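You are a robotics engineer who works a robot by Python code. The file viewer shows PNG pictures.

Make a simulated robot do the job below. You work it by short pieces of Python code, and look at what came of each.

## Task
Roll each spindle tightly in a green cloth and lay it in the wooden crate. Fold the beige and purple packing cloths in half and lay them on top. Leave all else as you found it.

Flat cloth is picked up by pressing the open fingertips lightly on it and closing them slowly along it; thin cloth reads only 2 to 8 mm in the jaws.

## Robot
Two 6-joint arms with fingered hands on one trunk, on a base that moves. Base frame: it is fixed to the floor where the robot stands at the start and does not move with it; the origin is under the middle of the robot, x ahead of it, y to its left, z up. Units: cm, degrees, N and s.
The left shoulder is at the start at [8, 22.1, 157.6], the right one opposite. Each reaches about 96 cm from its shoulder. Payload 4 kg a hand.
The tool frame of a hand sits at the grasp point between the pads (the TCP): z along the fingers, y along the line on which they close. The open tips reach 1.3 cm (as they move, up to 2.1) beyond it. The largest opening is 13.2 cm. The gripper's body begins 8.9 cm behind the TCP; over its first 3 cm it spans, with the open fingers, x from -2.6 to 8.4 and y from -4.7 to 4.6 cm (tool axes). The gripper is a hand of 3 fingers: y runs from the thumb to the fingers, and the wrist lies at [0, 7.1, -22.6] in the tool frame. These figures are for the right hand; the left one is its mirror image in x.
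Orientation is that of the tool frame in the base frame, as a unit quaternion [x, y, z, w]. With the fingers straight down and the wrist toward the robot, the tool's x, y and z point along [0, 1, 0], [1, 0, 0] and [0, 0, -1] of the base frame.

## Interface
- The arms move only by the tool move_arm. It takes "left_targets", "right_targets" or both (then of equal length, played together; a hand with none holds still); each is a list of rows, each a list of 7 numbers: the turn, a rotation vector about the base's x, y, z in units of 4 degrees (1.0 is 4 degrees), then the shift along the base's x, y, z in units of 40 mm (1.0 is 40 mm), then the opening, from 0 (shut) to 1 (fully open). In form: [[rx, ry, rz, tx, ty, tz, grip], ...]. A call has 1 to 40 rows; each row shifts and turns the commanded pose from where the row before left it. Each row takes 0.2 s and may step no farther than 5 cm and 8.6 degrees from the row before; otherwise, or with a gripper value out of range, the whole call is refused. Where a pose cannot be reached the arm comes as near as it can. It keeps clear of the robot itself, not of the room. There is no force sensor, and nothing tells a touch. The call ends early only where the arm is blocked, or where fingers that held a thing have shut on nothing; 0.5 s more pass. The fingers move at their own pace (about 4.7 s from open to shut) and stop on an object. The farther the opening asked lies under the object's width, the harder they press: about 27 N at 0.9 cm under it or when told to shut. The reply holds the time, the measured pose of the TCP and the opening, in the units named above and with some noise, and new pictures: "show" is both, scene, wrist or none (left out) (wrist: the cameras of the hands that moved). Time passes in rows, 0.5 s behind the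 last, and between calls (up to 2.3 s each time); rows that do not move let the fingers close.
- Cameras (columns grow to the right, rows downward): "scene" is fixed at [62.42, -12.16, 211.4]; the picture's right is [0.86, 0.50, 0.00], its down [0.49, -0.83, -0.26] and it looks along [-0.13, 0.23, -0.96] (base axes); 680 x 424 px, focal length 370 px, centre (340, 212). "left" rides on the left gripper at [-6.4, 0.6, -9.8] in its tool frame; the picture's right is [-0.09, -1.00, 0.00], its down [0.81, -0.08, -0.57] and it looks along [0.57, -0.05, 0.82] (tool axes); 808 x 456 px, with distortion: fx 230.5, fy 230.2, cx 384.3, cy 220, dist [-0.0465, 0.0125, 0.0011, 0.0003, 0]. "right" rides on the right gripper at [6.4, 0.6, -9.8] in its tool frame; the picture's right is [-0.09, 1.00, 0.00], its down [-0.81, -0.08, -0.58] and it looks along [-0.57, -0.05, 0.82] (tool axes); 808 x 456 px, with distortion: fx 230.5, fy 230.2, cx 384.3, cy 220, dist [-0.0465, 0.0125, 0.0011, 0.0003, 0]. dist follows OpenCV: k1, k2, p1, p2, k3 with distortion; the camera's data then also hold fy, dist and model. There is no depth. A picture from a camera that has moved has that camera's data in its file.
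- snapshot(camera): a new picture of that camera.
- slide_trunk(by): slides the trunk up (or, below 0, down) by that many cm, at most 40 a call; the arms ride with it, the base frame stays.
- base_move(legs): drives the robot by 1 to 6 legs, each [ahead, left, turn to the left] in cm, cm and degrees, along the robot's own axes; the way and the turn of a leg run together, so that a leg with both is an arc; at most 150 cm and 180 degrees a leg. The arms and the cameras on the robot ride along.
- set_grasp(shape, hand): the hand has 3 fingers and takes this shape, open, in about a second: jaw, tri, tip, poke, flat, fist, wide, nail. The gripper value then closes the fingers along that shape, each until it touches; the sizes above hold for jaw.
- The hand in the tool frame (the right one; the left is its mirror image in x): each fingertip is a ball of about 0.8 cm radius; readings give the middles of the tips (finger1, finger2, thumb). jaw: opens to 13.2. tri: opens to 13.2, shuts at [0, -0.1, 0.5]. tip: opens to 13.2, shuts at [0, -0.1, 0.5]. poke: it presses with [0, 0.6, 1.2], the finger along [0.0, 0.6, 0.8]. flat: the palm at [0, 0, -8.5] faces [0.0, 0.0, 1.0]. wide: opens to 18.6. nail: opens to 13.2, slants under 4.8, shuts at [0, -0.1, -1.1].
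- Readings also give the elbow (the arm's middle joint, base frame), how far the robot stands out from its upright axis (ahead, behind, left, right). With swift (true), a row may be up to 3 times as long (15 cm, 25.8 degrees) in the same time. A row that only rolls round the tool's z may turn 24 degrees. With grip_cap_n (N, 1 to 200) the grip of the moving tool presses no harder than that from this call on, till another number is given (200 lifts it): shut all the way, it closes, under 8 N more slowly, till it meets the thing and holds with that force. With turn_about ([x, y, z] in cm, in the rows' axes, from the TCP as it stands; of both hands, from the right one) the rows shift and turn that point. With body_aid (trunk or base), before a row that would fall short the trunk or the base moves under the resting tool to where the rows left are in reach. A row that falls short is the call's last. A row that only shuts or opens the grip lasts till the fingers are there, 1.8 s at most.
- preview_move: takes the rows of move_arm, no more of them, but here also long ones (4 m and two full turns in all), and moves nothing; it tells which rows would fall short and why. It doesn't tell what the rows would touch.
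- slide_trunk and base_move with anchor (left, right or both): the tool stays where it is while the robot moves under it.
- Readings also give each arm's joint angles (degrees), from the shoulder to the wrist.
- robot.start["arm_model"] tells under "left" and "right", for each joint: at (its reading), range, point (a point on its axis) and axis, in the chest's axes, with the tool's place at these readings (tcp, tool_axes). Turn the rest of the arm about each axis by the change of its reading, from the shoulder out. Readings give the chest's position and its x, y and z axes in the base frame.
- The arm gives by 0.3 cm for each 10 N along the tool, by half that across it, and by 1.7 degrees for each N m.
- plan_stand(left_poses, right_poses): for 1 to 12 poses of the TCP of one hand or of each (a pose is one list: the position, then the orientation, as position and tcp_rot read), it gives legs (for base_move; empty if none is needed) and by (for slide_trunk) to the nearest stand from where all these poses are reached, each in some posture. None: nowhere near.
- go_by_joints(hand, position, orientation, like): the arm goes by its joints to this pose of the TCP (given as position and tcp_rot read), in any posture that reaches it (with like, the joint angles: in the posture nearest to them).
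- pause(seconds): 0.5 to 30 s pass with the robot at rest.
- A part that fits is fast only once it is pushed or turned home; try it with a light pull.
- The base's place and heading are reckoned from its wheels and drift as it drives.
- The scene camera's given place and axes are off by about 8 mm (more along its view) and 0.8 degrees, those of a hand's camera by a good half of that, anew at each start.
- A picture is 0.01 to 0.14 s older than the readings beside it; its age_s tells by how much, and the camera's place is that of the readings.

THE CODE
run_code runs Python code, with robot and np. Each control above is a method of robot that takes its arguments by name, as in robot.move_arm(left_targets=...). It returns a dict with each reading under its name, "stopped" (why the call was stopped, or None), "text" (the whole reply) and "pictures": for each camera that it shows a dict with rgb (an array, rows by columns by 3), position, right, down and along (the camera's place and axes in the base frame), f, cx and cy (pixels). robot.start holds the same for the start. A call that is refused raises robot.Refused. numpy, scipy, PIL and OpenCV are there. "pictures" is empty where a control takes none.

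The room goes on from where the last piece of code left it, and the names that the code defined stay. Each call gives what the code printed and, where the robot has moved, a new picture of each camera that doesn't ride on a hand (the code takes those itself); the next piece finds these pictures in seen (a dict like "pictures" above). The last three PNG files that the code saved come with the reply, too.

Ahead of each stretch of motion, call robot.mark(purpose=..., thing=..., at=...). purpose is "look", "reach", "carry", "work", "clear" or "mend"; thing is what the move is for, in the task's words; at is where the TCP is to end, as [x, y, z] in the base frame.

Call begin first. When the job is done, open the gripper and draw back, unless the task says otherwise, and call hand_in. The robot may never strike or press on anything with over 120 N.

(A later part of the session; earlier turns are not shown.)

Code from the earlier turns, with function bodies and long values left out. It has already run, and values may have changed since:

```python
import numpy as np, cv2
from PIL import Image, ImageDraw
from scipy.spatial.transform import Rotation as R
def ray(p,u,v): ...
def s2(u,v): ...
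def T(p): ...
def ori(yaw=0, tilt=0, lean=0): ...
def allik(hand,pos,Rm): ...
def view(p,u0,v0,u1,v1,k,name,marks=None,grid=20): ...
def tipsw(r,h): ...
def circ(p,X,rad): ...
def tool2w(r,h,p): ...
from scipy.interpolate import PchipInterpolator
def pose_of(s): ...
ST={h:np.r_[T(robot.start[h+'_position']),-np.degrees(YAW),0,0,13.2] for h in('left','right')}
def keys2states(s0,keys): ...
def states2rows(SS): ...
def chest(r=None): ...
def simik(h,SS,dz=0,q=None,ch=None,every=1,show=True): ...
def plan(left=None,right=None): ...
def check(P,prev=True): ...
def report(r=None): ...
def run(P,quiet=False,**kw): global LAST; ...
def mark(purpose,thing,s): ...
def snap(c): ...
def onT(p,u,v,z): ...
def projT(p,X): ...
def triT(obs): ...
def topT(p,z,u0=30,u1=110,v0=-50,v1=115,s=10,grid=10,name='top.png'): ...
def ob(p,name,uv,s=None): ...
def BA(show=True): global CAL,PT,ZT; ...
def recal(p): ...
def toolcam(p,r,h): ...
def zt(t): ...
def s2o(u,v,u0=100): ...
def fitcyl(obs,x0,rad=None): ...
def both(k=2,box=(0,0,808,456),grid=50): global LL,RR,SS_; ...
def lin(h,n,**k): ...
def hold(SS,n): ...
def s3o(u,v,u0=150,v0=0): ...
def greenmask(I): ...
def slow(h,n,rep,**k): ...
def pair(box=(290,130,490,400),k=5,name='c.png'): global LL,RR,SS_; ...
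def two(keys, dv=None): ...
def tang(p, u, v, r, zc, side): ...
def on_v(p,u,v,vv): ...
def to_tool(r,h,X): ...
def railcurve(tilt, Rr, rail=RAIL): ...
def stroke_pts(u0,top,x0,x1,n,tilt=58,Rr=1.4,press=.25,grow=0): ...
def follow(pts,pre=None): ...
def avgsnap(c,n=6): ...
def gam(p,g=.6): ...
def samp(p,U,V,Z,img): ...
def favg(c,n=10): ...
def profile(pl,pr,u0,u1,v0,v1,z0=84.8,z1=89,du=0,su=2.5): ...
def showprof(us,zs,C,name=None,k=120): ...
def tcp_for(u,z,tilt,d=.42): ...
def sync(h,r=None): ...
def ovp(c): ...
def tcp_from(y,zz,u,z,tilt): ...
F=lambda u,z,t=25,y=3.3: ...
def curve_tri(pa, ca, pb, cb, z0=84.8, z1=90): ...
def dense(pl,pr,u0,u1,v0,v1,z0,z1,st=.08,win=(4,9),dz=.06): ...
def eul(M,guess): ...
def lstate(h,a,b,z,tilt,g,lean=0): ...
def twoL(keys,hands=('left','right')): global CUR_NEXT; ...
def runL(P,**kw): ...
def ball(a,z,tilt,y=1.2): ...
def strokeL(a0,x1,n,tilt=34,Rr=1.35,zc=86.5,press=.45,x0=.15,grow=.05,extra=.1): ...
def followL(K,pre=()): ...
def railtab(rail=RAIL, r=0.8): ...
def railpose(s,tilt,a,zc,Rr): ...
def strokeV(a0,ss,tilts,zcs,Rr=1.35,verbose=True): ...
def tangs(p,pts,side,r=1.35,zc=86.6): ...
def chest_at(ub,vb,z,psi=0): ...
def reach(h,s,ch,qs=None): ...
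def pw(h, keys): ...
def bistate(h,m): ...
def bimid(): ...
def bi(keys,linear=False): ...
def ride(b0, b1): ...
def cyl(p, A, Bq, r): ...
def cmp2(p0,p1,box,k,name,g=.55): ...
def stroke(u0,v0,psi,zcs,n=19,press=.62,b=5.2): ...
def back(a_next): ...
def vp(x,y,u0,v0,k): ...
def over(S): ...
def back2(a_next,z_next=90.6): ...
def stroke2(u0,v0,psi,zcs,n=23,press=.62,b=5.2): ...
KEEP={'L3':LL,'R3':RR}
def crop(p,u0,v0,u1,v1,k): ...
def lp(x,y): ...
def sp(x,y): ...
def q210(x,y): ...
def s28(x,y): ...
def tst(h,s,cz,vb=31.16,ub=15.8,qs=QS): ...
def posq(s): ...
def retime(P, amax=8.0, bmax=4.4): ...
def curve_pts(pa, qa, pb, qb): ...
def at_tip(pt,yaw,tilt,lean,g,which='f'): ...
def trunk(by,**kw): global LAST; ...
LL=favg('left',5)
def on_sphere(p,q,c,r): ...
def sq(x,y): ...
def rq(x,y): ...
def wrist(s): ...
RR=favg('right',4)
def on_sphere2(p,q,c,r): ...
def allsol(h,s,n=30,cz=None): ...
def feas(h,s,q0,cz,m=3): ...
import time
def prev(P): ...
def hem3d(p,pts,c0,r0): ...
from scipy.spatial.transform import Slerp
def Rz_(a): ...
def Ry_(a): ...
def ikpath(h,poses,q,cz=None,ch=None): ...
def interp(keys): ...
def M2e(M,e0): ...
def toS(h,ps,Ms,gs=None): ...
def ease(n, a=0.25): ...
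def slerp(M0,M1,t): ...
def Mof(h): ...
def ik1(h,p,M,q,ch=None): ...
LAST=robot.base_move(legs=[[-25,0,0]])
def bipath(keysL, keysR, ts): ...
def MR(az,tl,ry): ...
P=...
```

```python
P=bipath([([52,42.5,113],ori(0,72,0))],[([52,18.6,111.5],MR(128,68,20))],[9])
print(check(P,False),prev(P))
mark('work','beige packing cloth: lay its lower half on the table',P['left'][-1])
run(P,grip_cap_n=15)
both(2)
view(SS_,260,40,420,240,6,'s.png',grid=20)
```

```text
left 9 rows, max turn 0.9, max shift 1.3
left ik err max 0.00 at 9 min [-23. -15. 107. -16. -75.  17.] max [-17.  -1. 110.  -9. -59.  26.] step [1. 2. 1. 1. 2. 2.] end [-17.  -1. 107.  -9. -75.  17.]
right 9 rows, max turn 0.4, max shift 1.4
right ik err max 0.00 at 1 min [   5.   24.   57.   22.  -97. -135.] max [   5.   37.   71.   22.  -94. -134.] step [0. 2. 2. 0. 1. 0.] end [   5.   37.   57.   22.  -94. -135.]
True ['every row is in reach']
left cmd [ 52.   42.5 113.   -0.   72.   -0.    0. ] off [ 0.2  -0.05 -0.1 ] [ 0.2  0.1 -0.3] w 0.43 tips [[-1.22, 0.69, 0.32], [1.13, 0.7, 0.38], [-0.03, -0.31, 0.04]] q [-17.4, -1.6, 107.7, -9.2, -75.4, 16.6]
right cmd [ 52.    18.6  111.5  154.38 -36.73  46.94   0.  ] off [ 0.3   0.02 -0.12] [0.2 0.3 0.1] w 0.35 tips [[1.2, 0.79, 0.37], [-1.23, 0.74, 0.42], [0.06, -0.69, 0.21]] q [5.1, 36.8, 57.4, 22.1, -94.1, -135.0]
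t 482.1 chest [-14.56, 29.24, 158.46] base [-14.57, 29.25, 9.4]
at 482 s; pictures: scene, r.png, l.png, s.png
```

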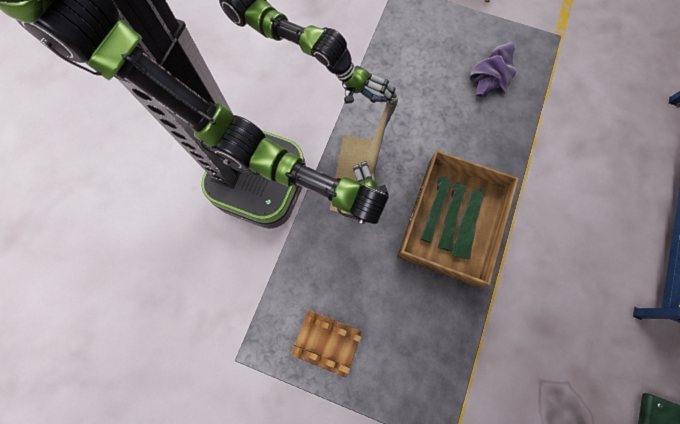

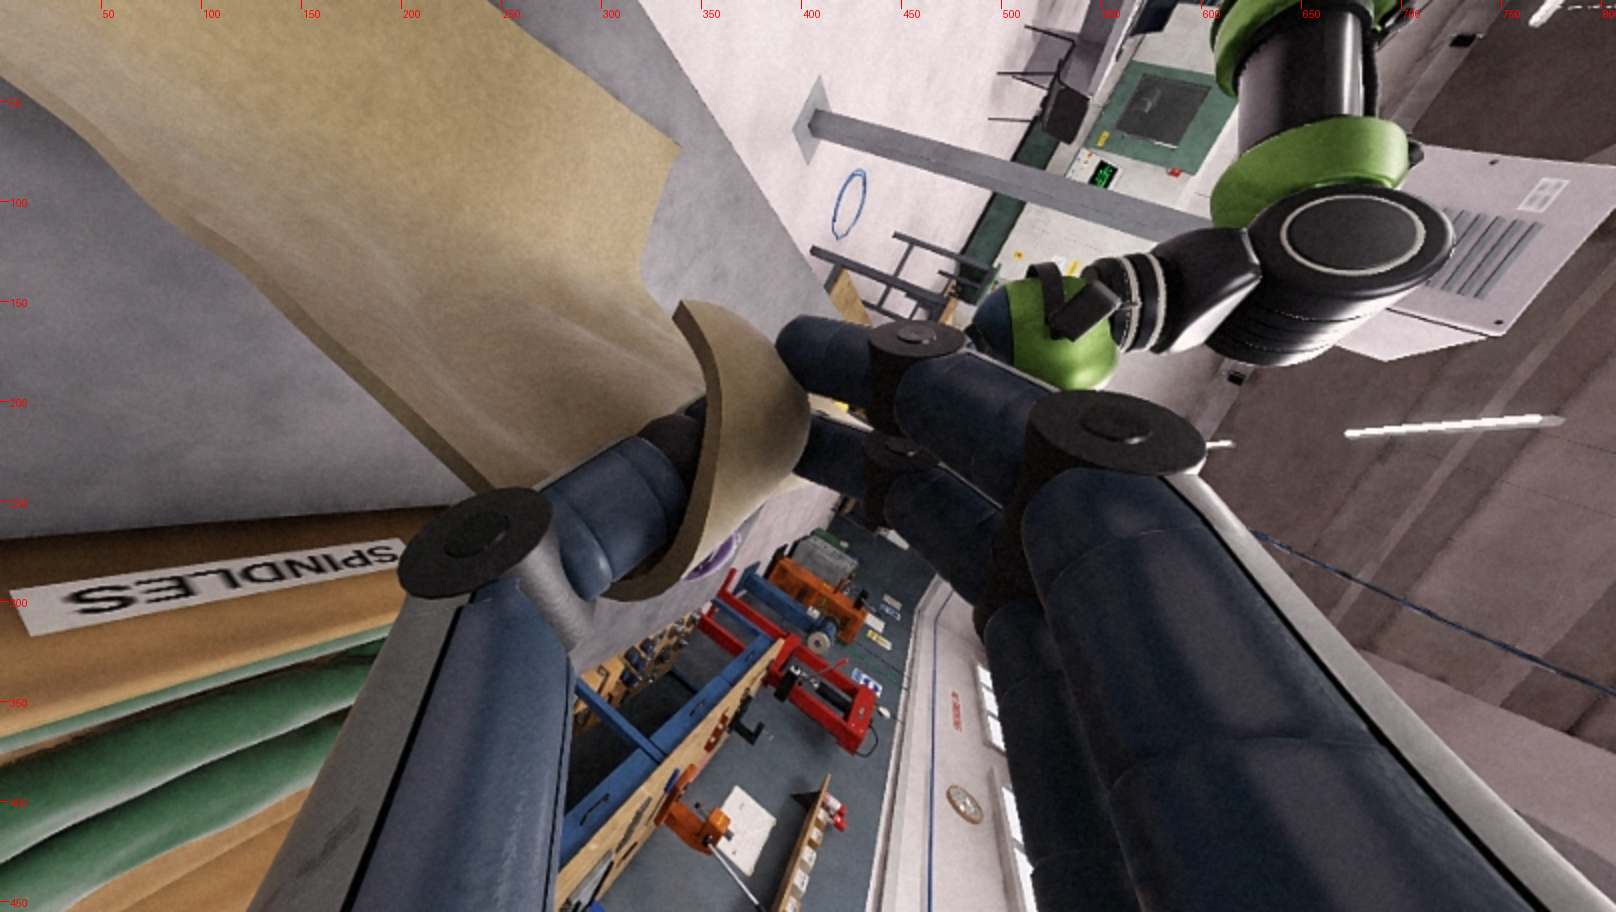

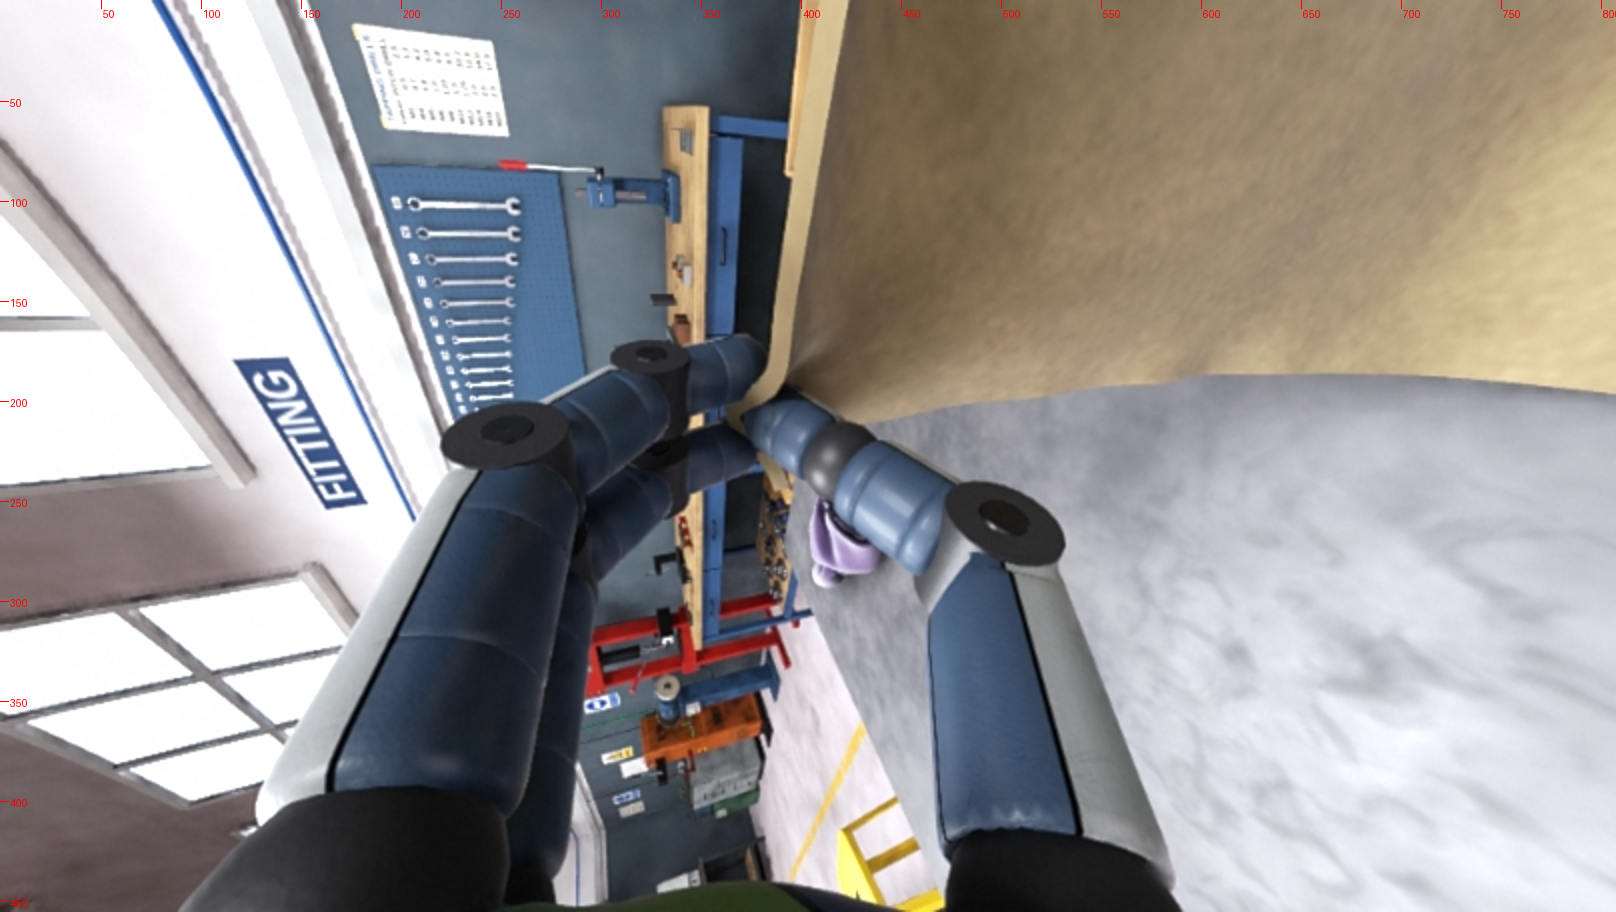

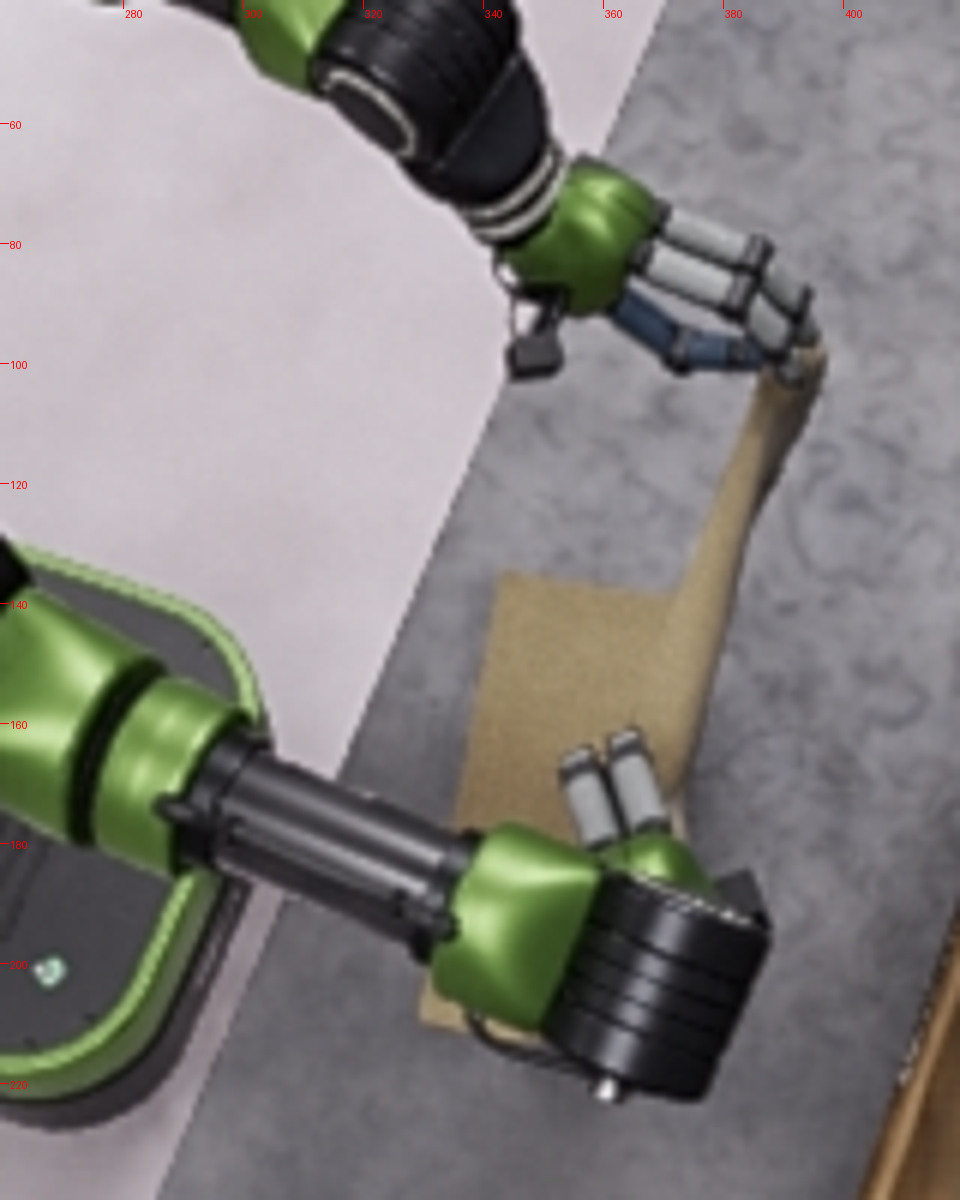

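```python
KEEP['S2']=(LL,RR,SS_)
a=onT(SS_,*vp(500,571,260,40,6),85.5);b=onT(SS_,*vp(419,1021,260,40,6),85.5);print(a.round(1),b.round(1),np.linalg.norm(a-b))
print('R cam BL',onT(RR,*s2(681,148),85.5).round(1),onT(RR,*s2(500,0),85.5).round(1),onT(RR,*s2(640,270),85.5).round(1),'edge',onT(RR,*s2(640,0),85).round(1),onT(RR,*s2(830,310),85).round(1))
print(onT(SS_,*vp(670,595,260,40,6),85.5).round(1),onT(SS_,*vp(545,1035,260,40,6),85.5).round(1))
for q in [(490,490),(380,385),(240,275),(90,140),(0,80)]:
    o,d=ray(RR,*s2(*q));o=T(o);d=T(d);print('R right hem',q,[(o+d*(v-o[1])/d[1]).round(1).tolist() for v in (13,14,15)],o.round(1))
for q in [(900,412),(1100,385),(1300,374),(1450,377),(1610,393)]:
    o,d=ray(LL,*s2(*q));o=T(o);d=T(d);print(q,[(o+d*(v-o[1])/d[1]).round(1).tolist() for v in (41,42,43,44)])
```

```text
[38.8 38.7 85.5] [44.8  9.9 85.5] 29.430893005781577
R cam BL [38.5 39.8 85.5] [41.1 24.3 85.5] [48.6 41.6 85.5] edge [34.1 31.6 85. ] [35.4 90.4 85. ]
[49.2 41.  85.5] [52.  11.8 85.5]
R right hem (490, 490) [[54.5, 13.0, 110.6], [55.2, 14.0, 109.5], [55.9, 15.0, 108.4]] [ 52.    9.2 114.6]
R right hem (380, 385) [[54.4, 13.0, 108.0], [55.0, 14.0, 106.3], [55.7, 15.0, 104.6]] [ 52.    9.2 114.6]
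R right hem (240, 275) [[54.5, 13.0, 103.5], [55.2, 14.0, 100.5], [55.8, 15.0, 97.6]] [ 52.    9.2 114.6]
R right hem (90, 140) [[54.2, 13.0, 95.6], [54.8, 14.0, 90.6], [55.4, 15.0, 85.6]] [ 52.    9.2 114.6]
R right hem (0, 80) [[54.3, 13.0, 89.6], [54.9, 14.0, 82.9], [55.5, 15.0, 76.3]] [ 52.    9.2 114.6]
(900, 412) [[49.9, 41.0, 110.6], [51.3, 42.0, 109.4], [52.8, 43.0, 108.2], [54.2, 44.0, 107.0]]
(1100, 385) [[50.2, 41.0, 104.2], [51.8, 42.0, 101.6], [53.3, 43.0, 99.1], [54.8, 44.0, 96.5]]
(1300, 374) [[49.8, 41.0, 95.5], [51.3, 42.0, 91.1], [52.7, 43.0, 86.7], [54.2, 44.0, 82.3]]
(1450, 377) [[48.8, 41.0, 88.8], [50.0, 42.0, 82.9], [51.2, 43.0, 77.1], [52.4, 44.0, 71.3]]
(1610, 393) [[46.9, 41.0, 84.6], [47.7, 42.0, 77.8], [48.5, 43.0, 71.1], [49.4, 44.0, 64.4]]
at 482 s; pictures: none, as the robot has not moved
```

```python
from scipy.optimize import minimize
class Strip:
    def __init__(s,L,Lg,mu,N=40,edge=34.1):
        s.N=N;s.ds=L/N;s.B=Lg**3;s.mu=mu;s.k=60.;s.edge=edge;s.th=np.full(N,-np.pi/2);s.Nf=np.zeros(N);s.X=None
    def pts(s,th,p): return p[0]+np.cumsum(np.cos(th))*s.ds,p[1]+np.cumsum(np.sin(th))*s.ds
    def step(s,p,a0,it=3):
        if s.X is None: s.X=s.pts(s.th,p)
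        x0=s.X[0].copy()
        for _ in range(it):
            def f(th):
                x,z=s.pts(th,p);d=np.diff(np.r_[a0,th]);c=np.ones(s.N);c[0]=1.0
                on=1/(1+np.exp(-(x-s.edge)/.2)) if s.edge else 1
                pen=np.maximum(0,85.3-z)*(x>s.edge-.3);dx=x-x0;fr=np.sqrt(dx*dx+1e-4)
                E=.5*s.B/s.ds*(c*d*d).sum()+s.ds*z.sum()+.5*s.k*(pen**2).sum()+s.mu*(s.Nf*fr).sum()
                gz=s.ds-s.k*pen;gx=s.mu*s.Nf*dx/fr
                Gz=np.cumsum(gz[::-1])[::-1];Gx=np.cumsum(gx[::-1])[::-1]
                g=s.B/s.ds*(c*d-np.r_[d[1:],0])+s.ds*(Gz*np.cos(th)-Gx*np.sin(th))
                return E,g
            s.th=minimize(f,s.th,jac=True,method='L-BFGS-B',options=dict(maxiter=1500,ftol=1e-14,gtol=1e-5)).x
            x,z=s.pts(s.th,p);s.Nf=s.k*np.maximum(0,85.3-z)*(x>s.edge-.3)
        s.X=(x,z);return np.r_[p[0],x],np.r_[p[1],z]
def draw(curves,name='sim.png',box=(28,72,82,120),k=20):
    I=Image.new('RGB',((box[1]-box[0])*k,(box[3]-box[2])*k),'white');d=ImageDraw.Draw(I)
    f=lambda x,z:((x-box[0])*k,(box[3]-z)*k)
    for u in range(30,box[1],5): d.line([f(u,box[2]),f(u,box[3])],fill=(230,230,230));d.text(f(u,84),str(u),fill='black')
    for z in range(85,box[3],5): d.line([f(box[0],z),f(box[1],z)],fill=(230,230,230));d.text(f(box[0],z),str(z),fill='black')
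    for (x,z),c in curves: d.line([f(a,b) for a,b in zip(x,z)],fill=c,width=2)
    if name:I.save(name)
    return I
def runsim(S,keys,st=.7):
    out=[]
    for a,b in zip(keys[:-1],keys[1:]):
        a=np.array(a,float);b=np.array(b,float);n=int(np.linalg.norm(b[:2]-a[:2])/st)+1
        for x in np.linspace(a,b,n+1)[1:]: c=S.step(x[:2],np.radians(x[2]-90))
        out.append(c)
    return out
t0=time.time();ims=[]
for Lg,mu in ((2.5,.4),(3.5,.4),(3.5,.7),(4.5,.4)):
    S=Strip(39.6,Lg,mu,edge=0)
    o=runsim(S,[(36,126,72),(42,120,72),(52,113,72),(52,105,72),(48,97,80),(40,88.5,85)])
    print(Lg,mu,[round(c[0][-1],1) for c in o],[round(c[0].max(),1) for c in o],time.time()-t0)
    ims.append(draw([(c,col) for c,col in zip(o[1:],['red','green','blue','black'])],None,k=14))
I=Image.new('RGB',(ims[0].width*2,ims[0].height*2))
for i,a in enumerate(ims): I.paste(a,(i%2*a.width,i//2*a.height))
I.save('sim.png')
```

```text
2.5 0.4 [np.float64(37.3), np.float64(37.3), np.float64(37.2), np.float64(37.2), np.float64(37.2)] [np.float64(43.6), np.float64(52.4), np.float64(57.2), np.float64(58.9), np.float64(57.0)] 0.8626899719238281
3.5 0.4 [np.float64(37.7), np.float64(37.7), np.float64(37.7), np.float64(37.6), np.float64(37.6)] [np.float64(44.5), np.float64(53.0), np.float64(57.8), np.float64(60.1), np.float64(57.0)] 1.5360496044158936
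3.5 0.7 [np.float64(37.7), np.float64(37.7), np.float64(37.7), np.float64(37.7), np.float64(37.7)] [np.float64(44.5), np.float64(53.0), np.float64(57.8), np.float64(60.2), np.float64(57.0)] 2.298509359359741
4.5 0.4 [np.float64(38.9), np.float64(35.4), np.float64(35.4), np.float64(35.4), np.float64(35.3)] [np.float64(43.1), np.float64(53.2), np.float64(56.6), np.float64(58.8), np.float64(56.2)] 2.8916854858398438
at 482 s; pictures: sim.png
```

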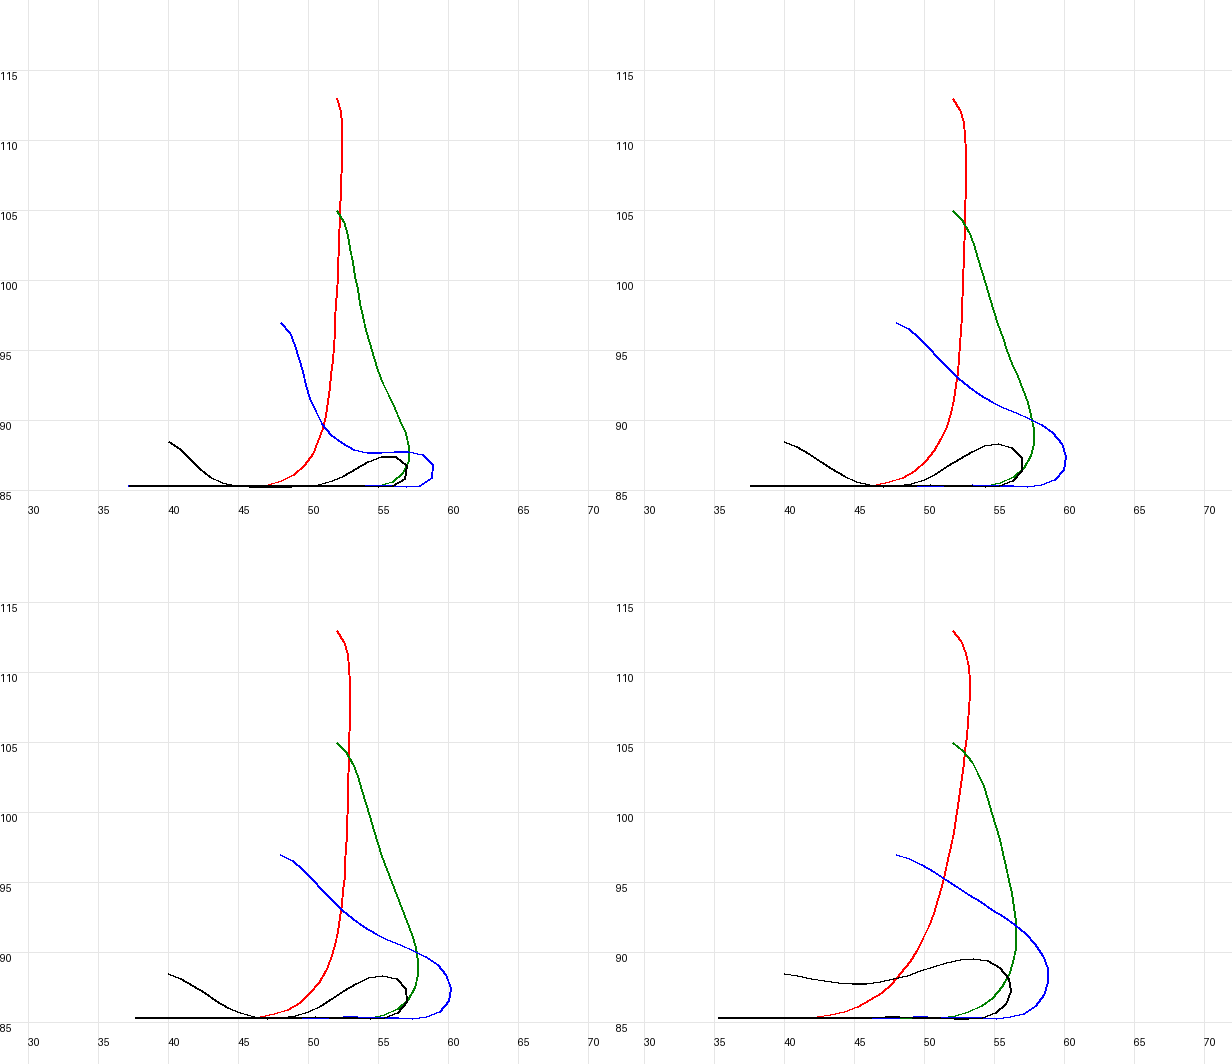

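```python
def tool_pt(h,p,q,x):
    P0,M=pose_of(ST[h]);r=LAST;P0=np.array(r[h+'_position']);M=R.from_quat(r[h+'_tcp_rot']).as_matrix()
    o,d=ray(p,*q);o=M.T@(o-P0);d=M.T@d;return (o+d*(x-o[0])/d[0]).round(2)
print('L ball',tool_pt('left',LL,s2(840,458),0),'disc',tool_pt('left',LL,s2(1004,517),-1.0),'disc rim',tool_pt('left',LL,s2(1062,545),-1.0),tool_pt('left',LL,s2(947,500),-1.0),'ball top',tool_pt('left',LL,s2(873,432),0))
print('L outer tip',[tool_pt('left',LL,s2(*q),0) for q in [(790,388),(835,412),(900,450),(950,482)]])
print('L base',[tool_pt('left',LL,s2(*q),0) for q in [(1060,570),(1110,700),(1170,860)]])
print('R disc',tool_pt('right',RR,s2(476,535),1.0),'ball',tool_pt('right',RR,s2(672,450),0),[tool_pt('right',RR,s2(*q),0) for q in [(700,398),(640,437),(545,488),(402,600),(250,905)]])
```

```text
L ball [ 0.   -1.97 -1.24] disc [-1.   -4.32 -3.94] disc rim [-1.   -5.07 -4.53] [-1.  -3.4 -3.6] ball top [ 0.   -2.97 -0.02]
L outer tip [array([ 0.  , -0.94,  1.92]), array([ 0. , -2.1,  0.8]), array([ 0.  , -3.5 , -0.72]), array([ 0.  , -4.38, -1.81])]
L base [array([ 0.  , -5.72, -4.18]), array([ 0.  , -5.21, -6.54]), array([ 0.  , -4.8 , -8.28])]
R disc [ 1.   -4.32 -4.24] ball [ 0.   -2.36 -1.21] [array([ 0.  , -2.04,  0.77]), array([ 0.  , -3.13, -0.66]), array([ 0.  , -4.6 , -2.11]), array([ 0.  , -5.84, -4.47]), array([ 0.  , -5.08, -7.63])]
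at 482 s; pictures: none, as the robot has not moved
```

```python
P=bipath([([40,42.5,121],ori(0,78,0)),([29.5,42.5,121.5],ori(0,85,0))],[([39.5,18.8,116.5],MR(125,68,24)),([28.5,19.2,116.5],MR(120,70,28))],[8,14])
print(check(P,False),prev(P))
```

```text
left 14 rows, max turn 1.5, max shift 2.4
left ik err max 0.00 at 1 min [-47. -37. 107. -33. -81.  17.] max [-17.  -1. 140.  -9. -72.  48.] step [5. 4. 5. 4. 2. 5.] end [-47. -37. 140. -33. -72.  48.]
right 14 rows, max turn 1.3, max shift 2.3
right ik err max 0.00 at 5 min [   5.   -4.   58.   22. -110. -135.] max [  11.   37.  123.   29.  -94. -125.] step [1. 4. 7. 1. 3. 2.] end [  11.   -4.  123.   29. -109. -125.]
True ['every row is in reach']
at 483 s; pictures: scene
```

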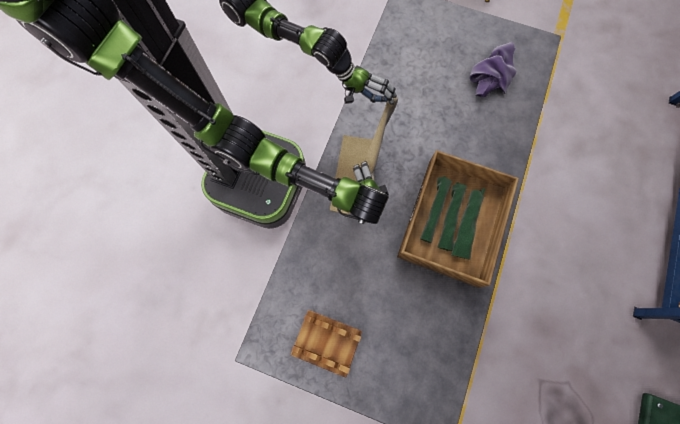

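```python
P=bipath([([41,42.5,122.5],ori(0,80,0)),([33,42.5,124.8],ori(0,90,0)),([29.3,42.5,121],ori(0,86,0))],
         [([41,18.8,118],MR(124,68,26)),([32.5,19.2,119.8],MR(118,70,32)),([28.3,19.2,116],MR(120,70,28))],[7,12,16])
ok=check(P,False);pv=prev(P);print(ok,pv)
if ok and 'every row' in pv[0]:
    mark('mend','beige packing cloth: lay it again, square and overhanging the table edge',P['left'][-1])
    run(P,grip_cap_n=15)
    both(2)
    view(SS_,240,40,400,240,6,'s.png',grid=20)
```

```text
left 16 rows, max turn 2.4, max shift 2.7
left ik err max 0.00 at 6 min [-48. -37. 107. -34. -80.  17.] max [-17.  -1. 141.  -9. -70.  50.] step [4. 4. 5. 4. 3. 5.] end [-48. -37. 139. -34. -71.  50.]
right 16 rows, max turn 1.9, max shift 2.3
right ik err max 0.00 at 6 min [   5.   -5.   58.   22. -110. -135.] max [  11.   37.  124.   30.  -94. -122.] step [1. 4. 8. 1. 3. 2.] end [  11.   -5.  122.   29. -108. -126.]
True ['every row is in reach']
left cmd [ 29.3  42.5 121.    0.   86.   -0.    0. ] off [ 0.24  0.04 -0.01] [0.  0.1 0. ] w 0.43 tips [[-1.22, 0.69, 0.32], [1.13, 0.7, 0.38], [-0.03, -0.31, 0.04]] q [-47.8, -37.1, 139.1, -34.1, -70.7, 49.9]
right cmd [ 28.3   19.2  116.   149.36 -25.95  54.47   0.  ] off [ 0.26  0.05 -0.01] [ 0.   0.1 -0.2] w 0.35 tips [[1.2, 0.79, 0.37], [-1.23, 0.74, 0.42], [0.06, -0.69, 0.21]] q [11.2, -4.8, 122.1, 29.0, -108.3, -125.6]
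t 486.9 chest [-14.88, 29.25, 158.46] base [-14.57, 29.25, 9.4]
at 487 s; pictures: scene, r.png, l.png, s.png
```

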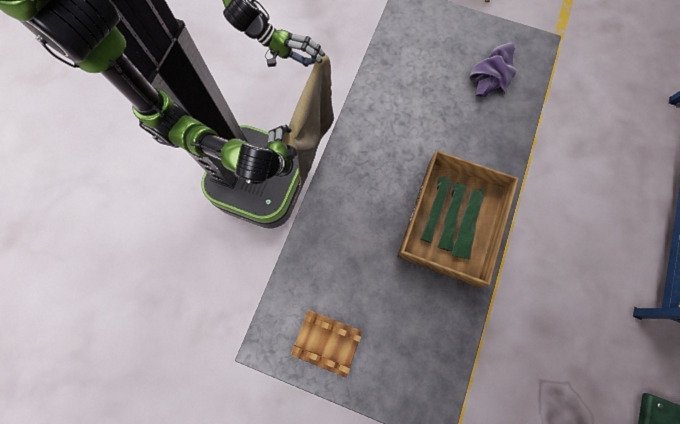

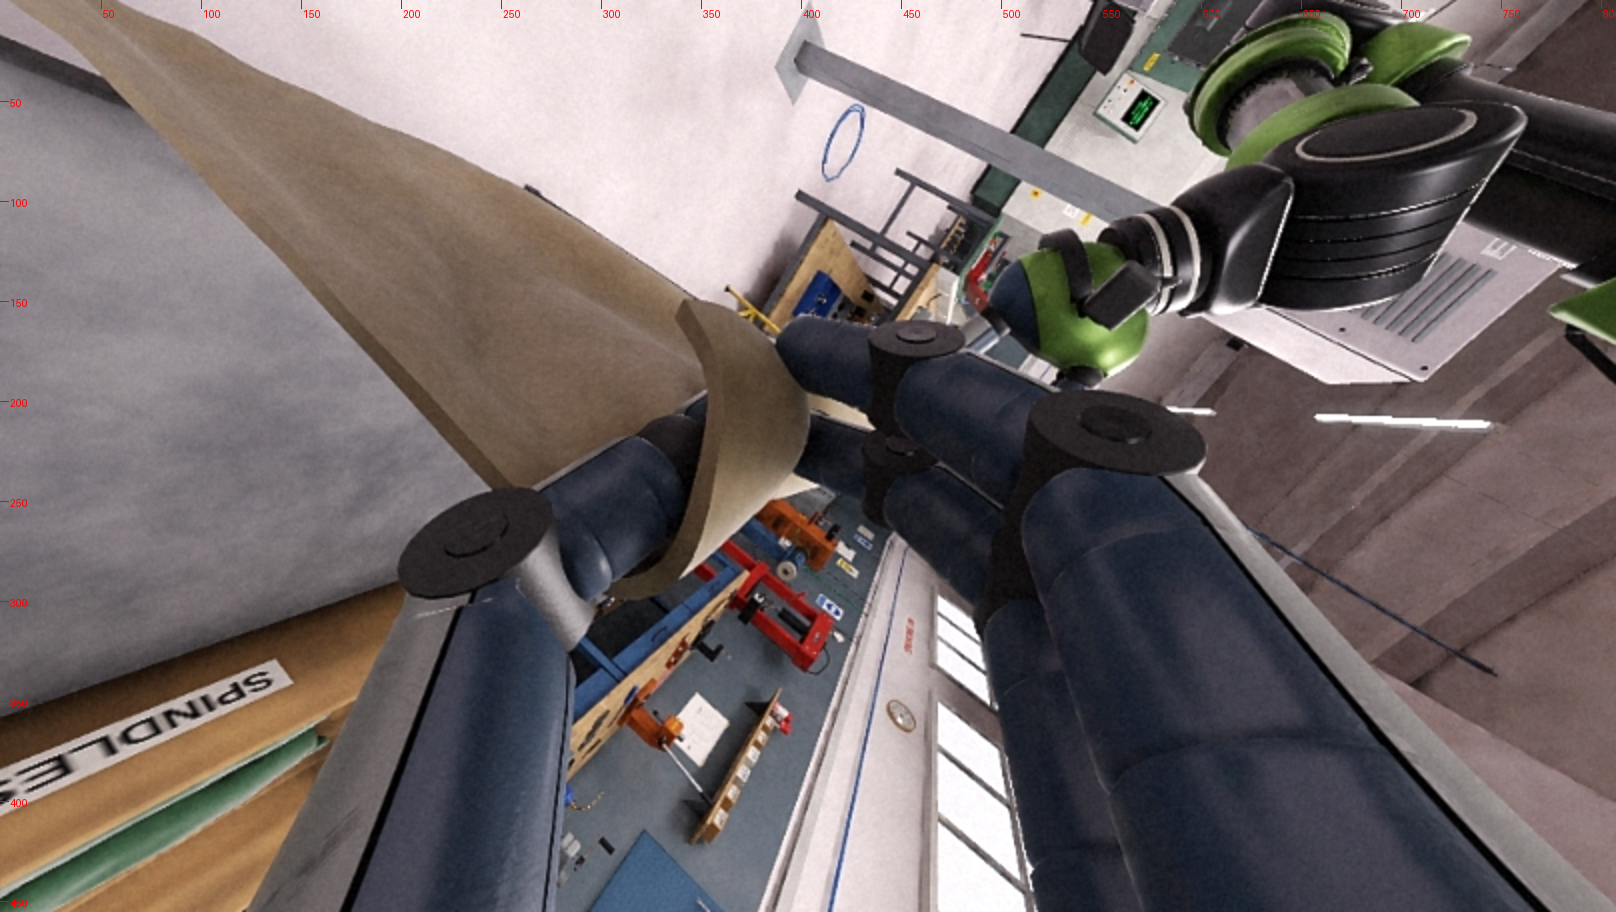

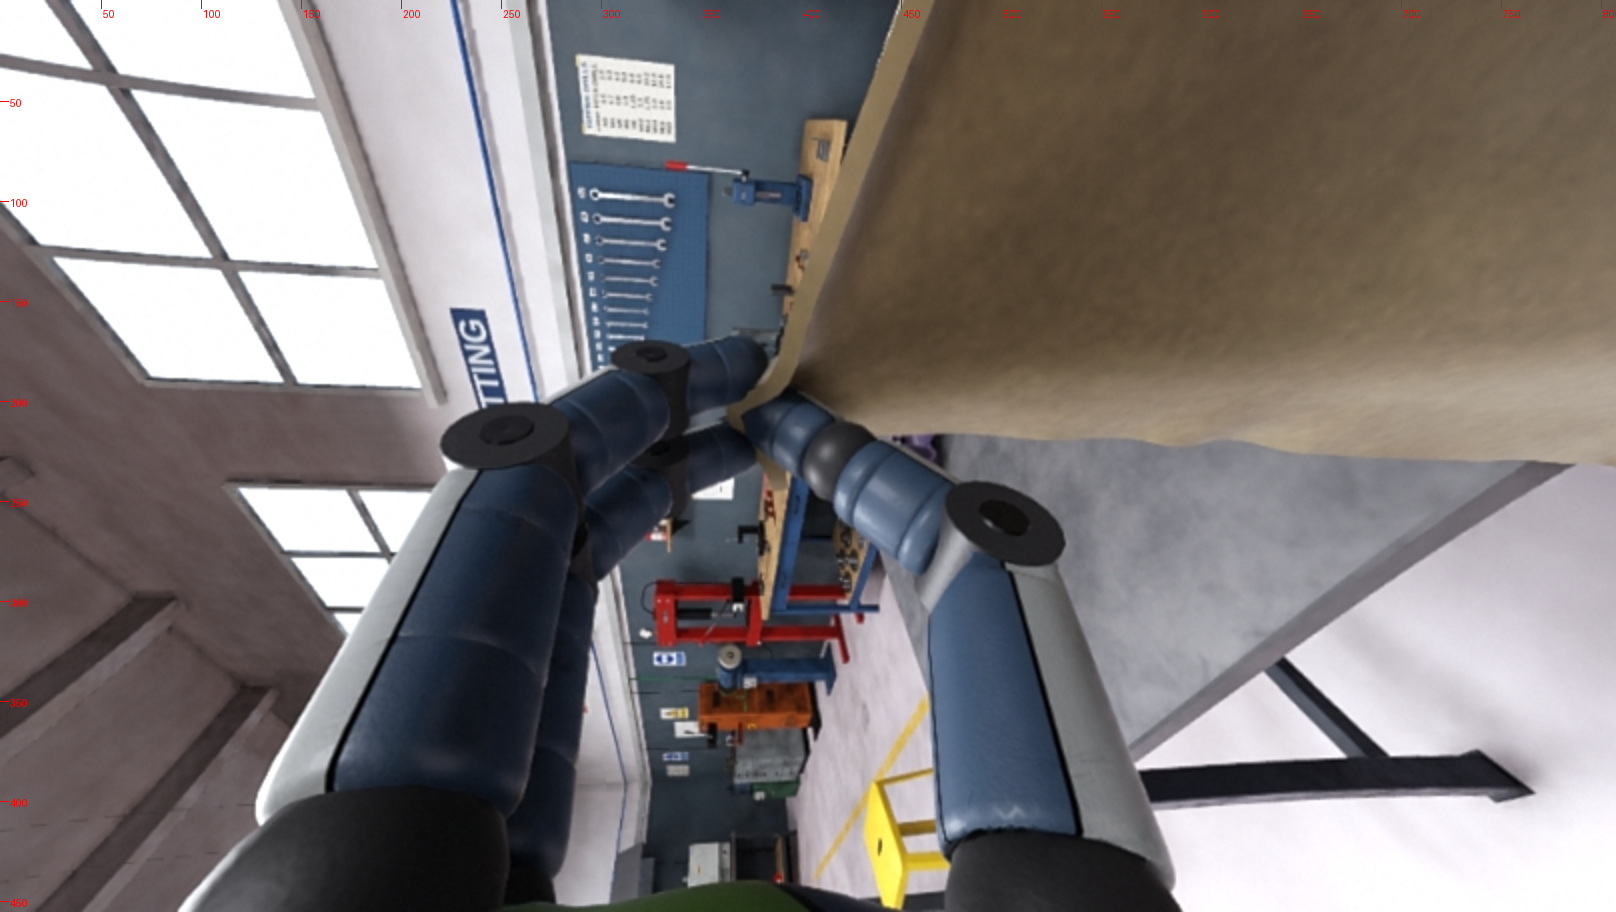

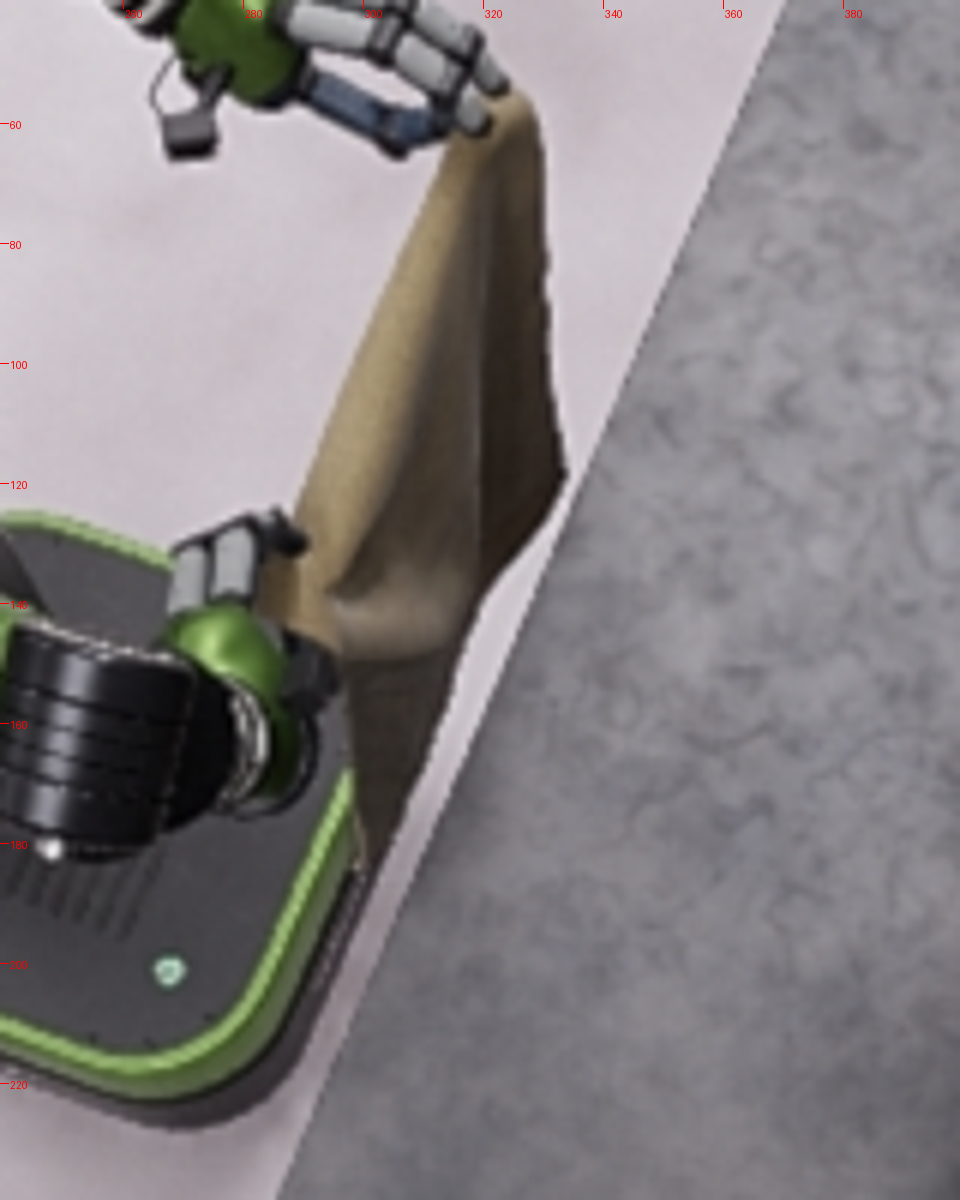

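```python
both(2)
view(SS_,280,100,360,200,10,'s.png',grid=10)
for nm,q in (('BR',vp(368,872,240,40,6)),('BL',vp(568,475,240,40,6))):
    print(nm,[onT(SS_,*q,z).round(1).tolist() for z in (79,81,83,85)])
for q in [(900,432),(1200,440),(1450,460),(1610,463)]:
    o,d=ray(LL,*s2(*q));o=T(o);d=T(d);print(q,[(o+d*(u-o[0])/d[0]).round(1).tolist() for u in (30.5,31.5,32.5)])
for q in [(490,490),(350,340),(200,185),(20,5)]:
    o,d=ray(RR,*s2(*q));o=T(o);d=T(d);print('R right hem',q,[(o+d*(v-o[1])/d[1]).round(1).tolist() for v in (14,15,16)],o.round(1))
```

```text
BR [[30.3, 16.7, 79.0], [30.8, 16.1, 81.0], [31.3, 15.5, 83.0], [31.7, 14.9, 85.0]]
BL [[31.9, 47.1, 79.0], [32.3, 46.0, 81.0], [32.8, 45.0, 83.0], [33.2, 44.0, 85.0]]
(900, 432) [[30.5, 43.3, 116.7], [31.5, 44.0, 116.2], [32.5, 44.6, 115.7]]
(1200, 440) [[30.5, 43.1, 106.7], [31.5, 43.7, 105.2], [32.5, 44.4, 103.8]]
(1450, 460) [[30.5, 43.4, 96.3], [31.5, 44.1, 93.8], [32.5, 44.8, 91.4]]
(1610, 463) [[30.5, 43.3, 90.3], [31.5, 43.9, 87.3], [32.5, 44.6, 84.3]]
R right hem (490, 490) [[30.7, 14.0, 114.4], [31.6, 15.0, 113.5], [32.5, 16.0, 112.6]] [ 26.7   9.8 118.2]
R right hem (350, 340) [[30.5, 14.0, 111.0], [31.4, 15.0, 109.3], [32.3, 16.0, 107.6]] [ 26.7   9.8 118.2]
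R right hem (200, 185) [[30.3, 14.0, 106.1], [31.1, 15.0, 103.3], [31.9, 16.0, 100.4]] [ 26.7   9.8 118.2]
R right hem (20, 5) [[29.8, 14.0, 99.6], [30.5, 15.0, 95.2], [31.2, 16.0, 90.7]] [ 26.7   9.8 118.2]
at 489 s; pictures: r.png, l.png, s.png
```

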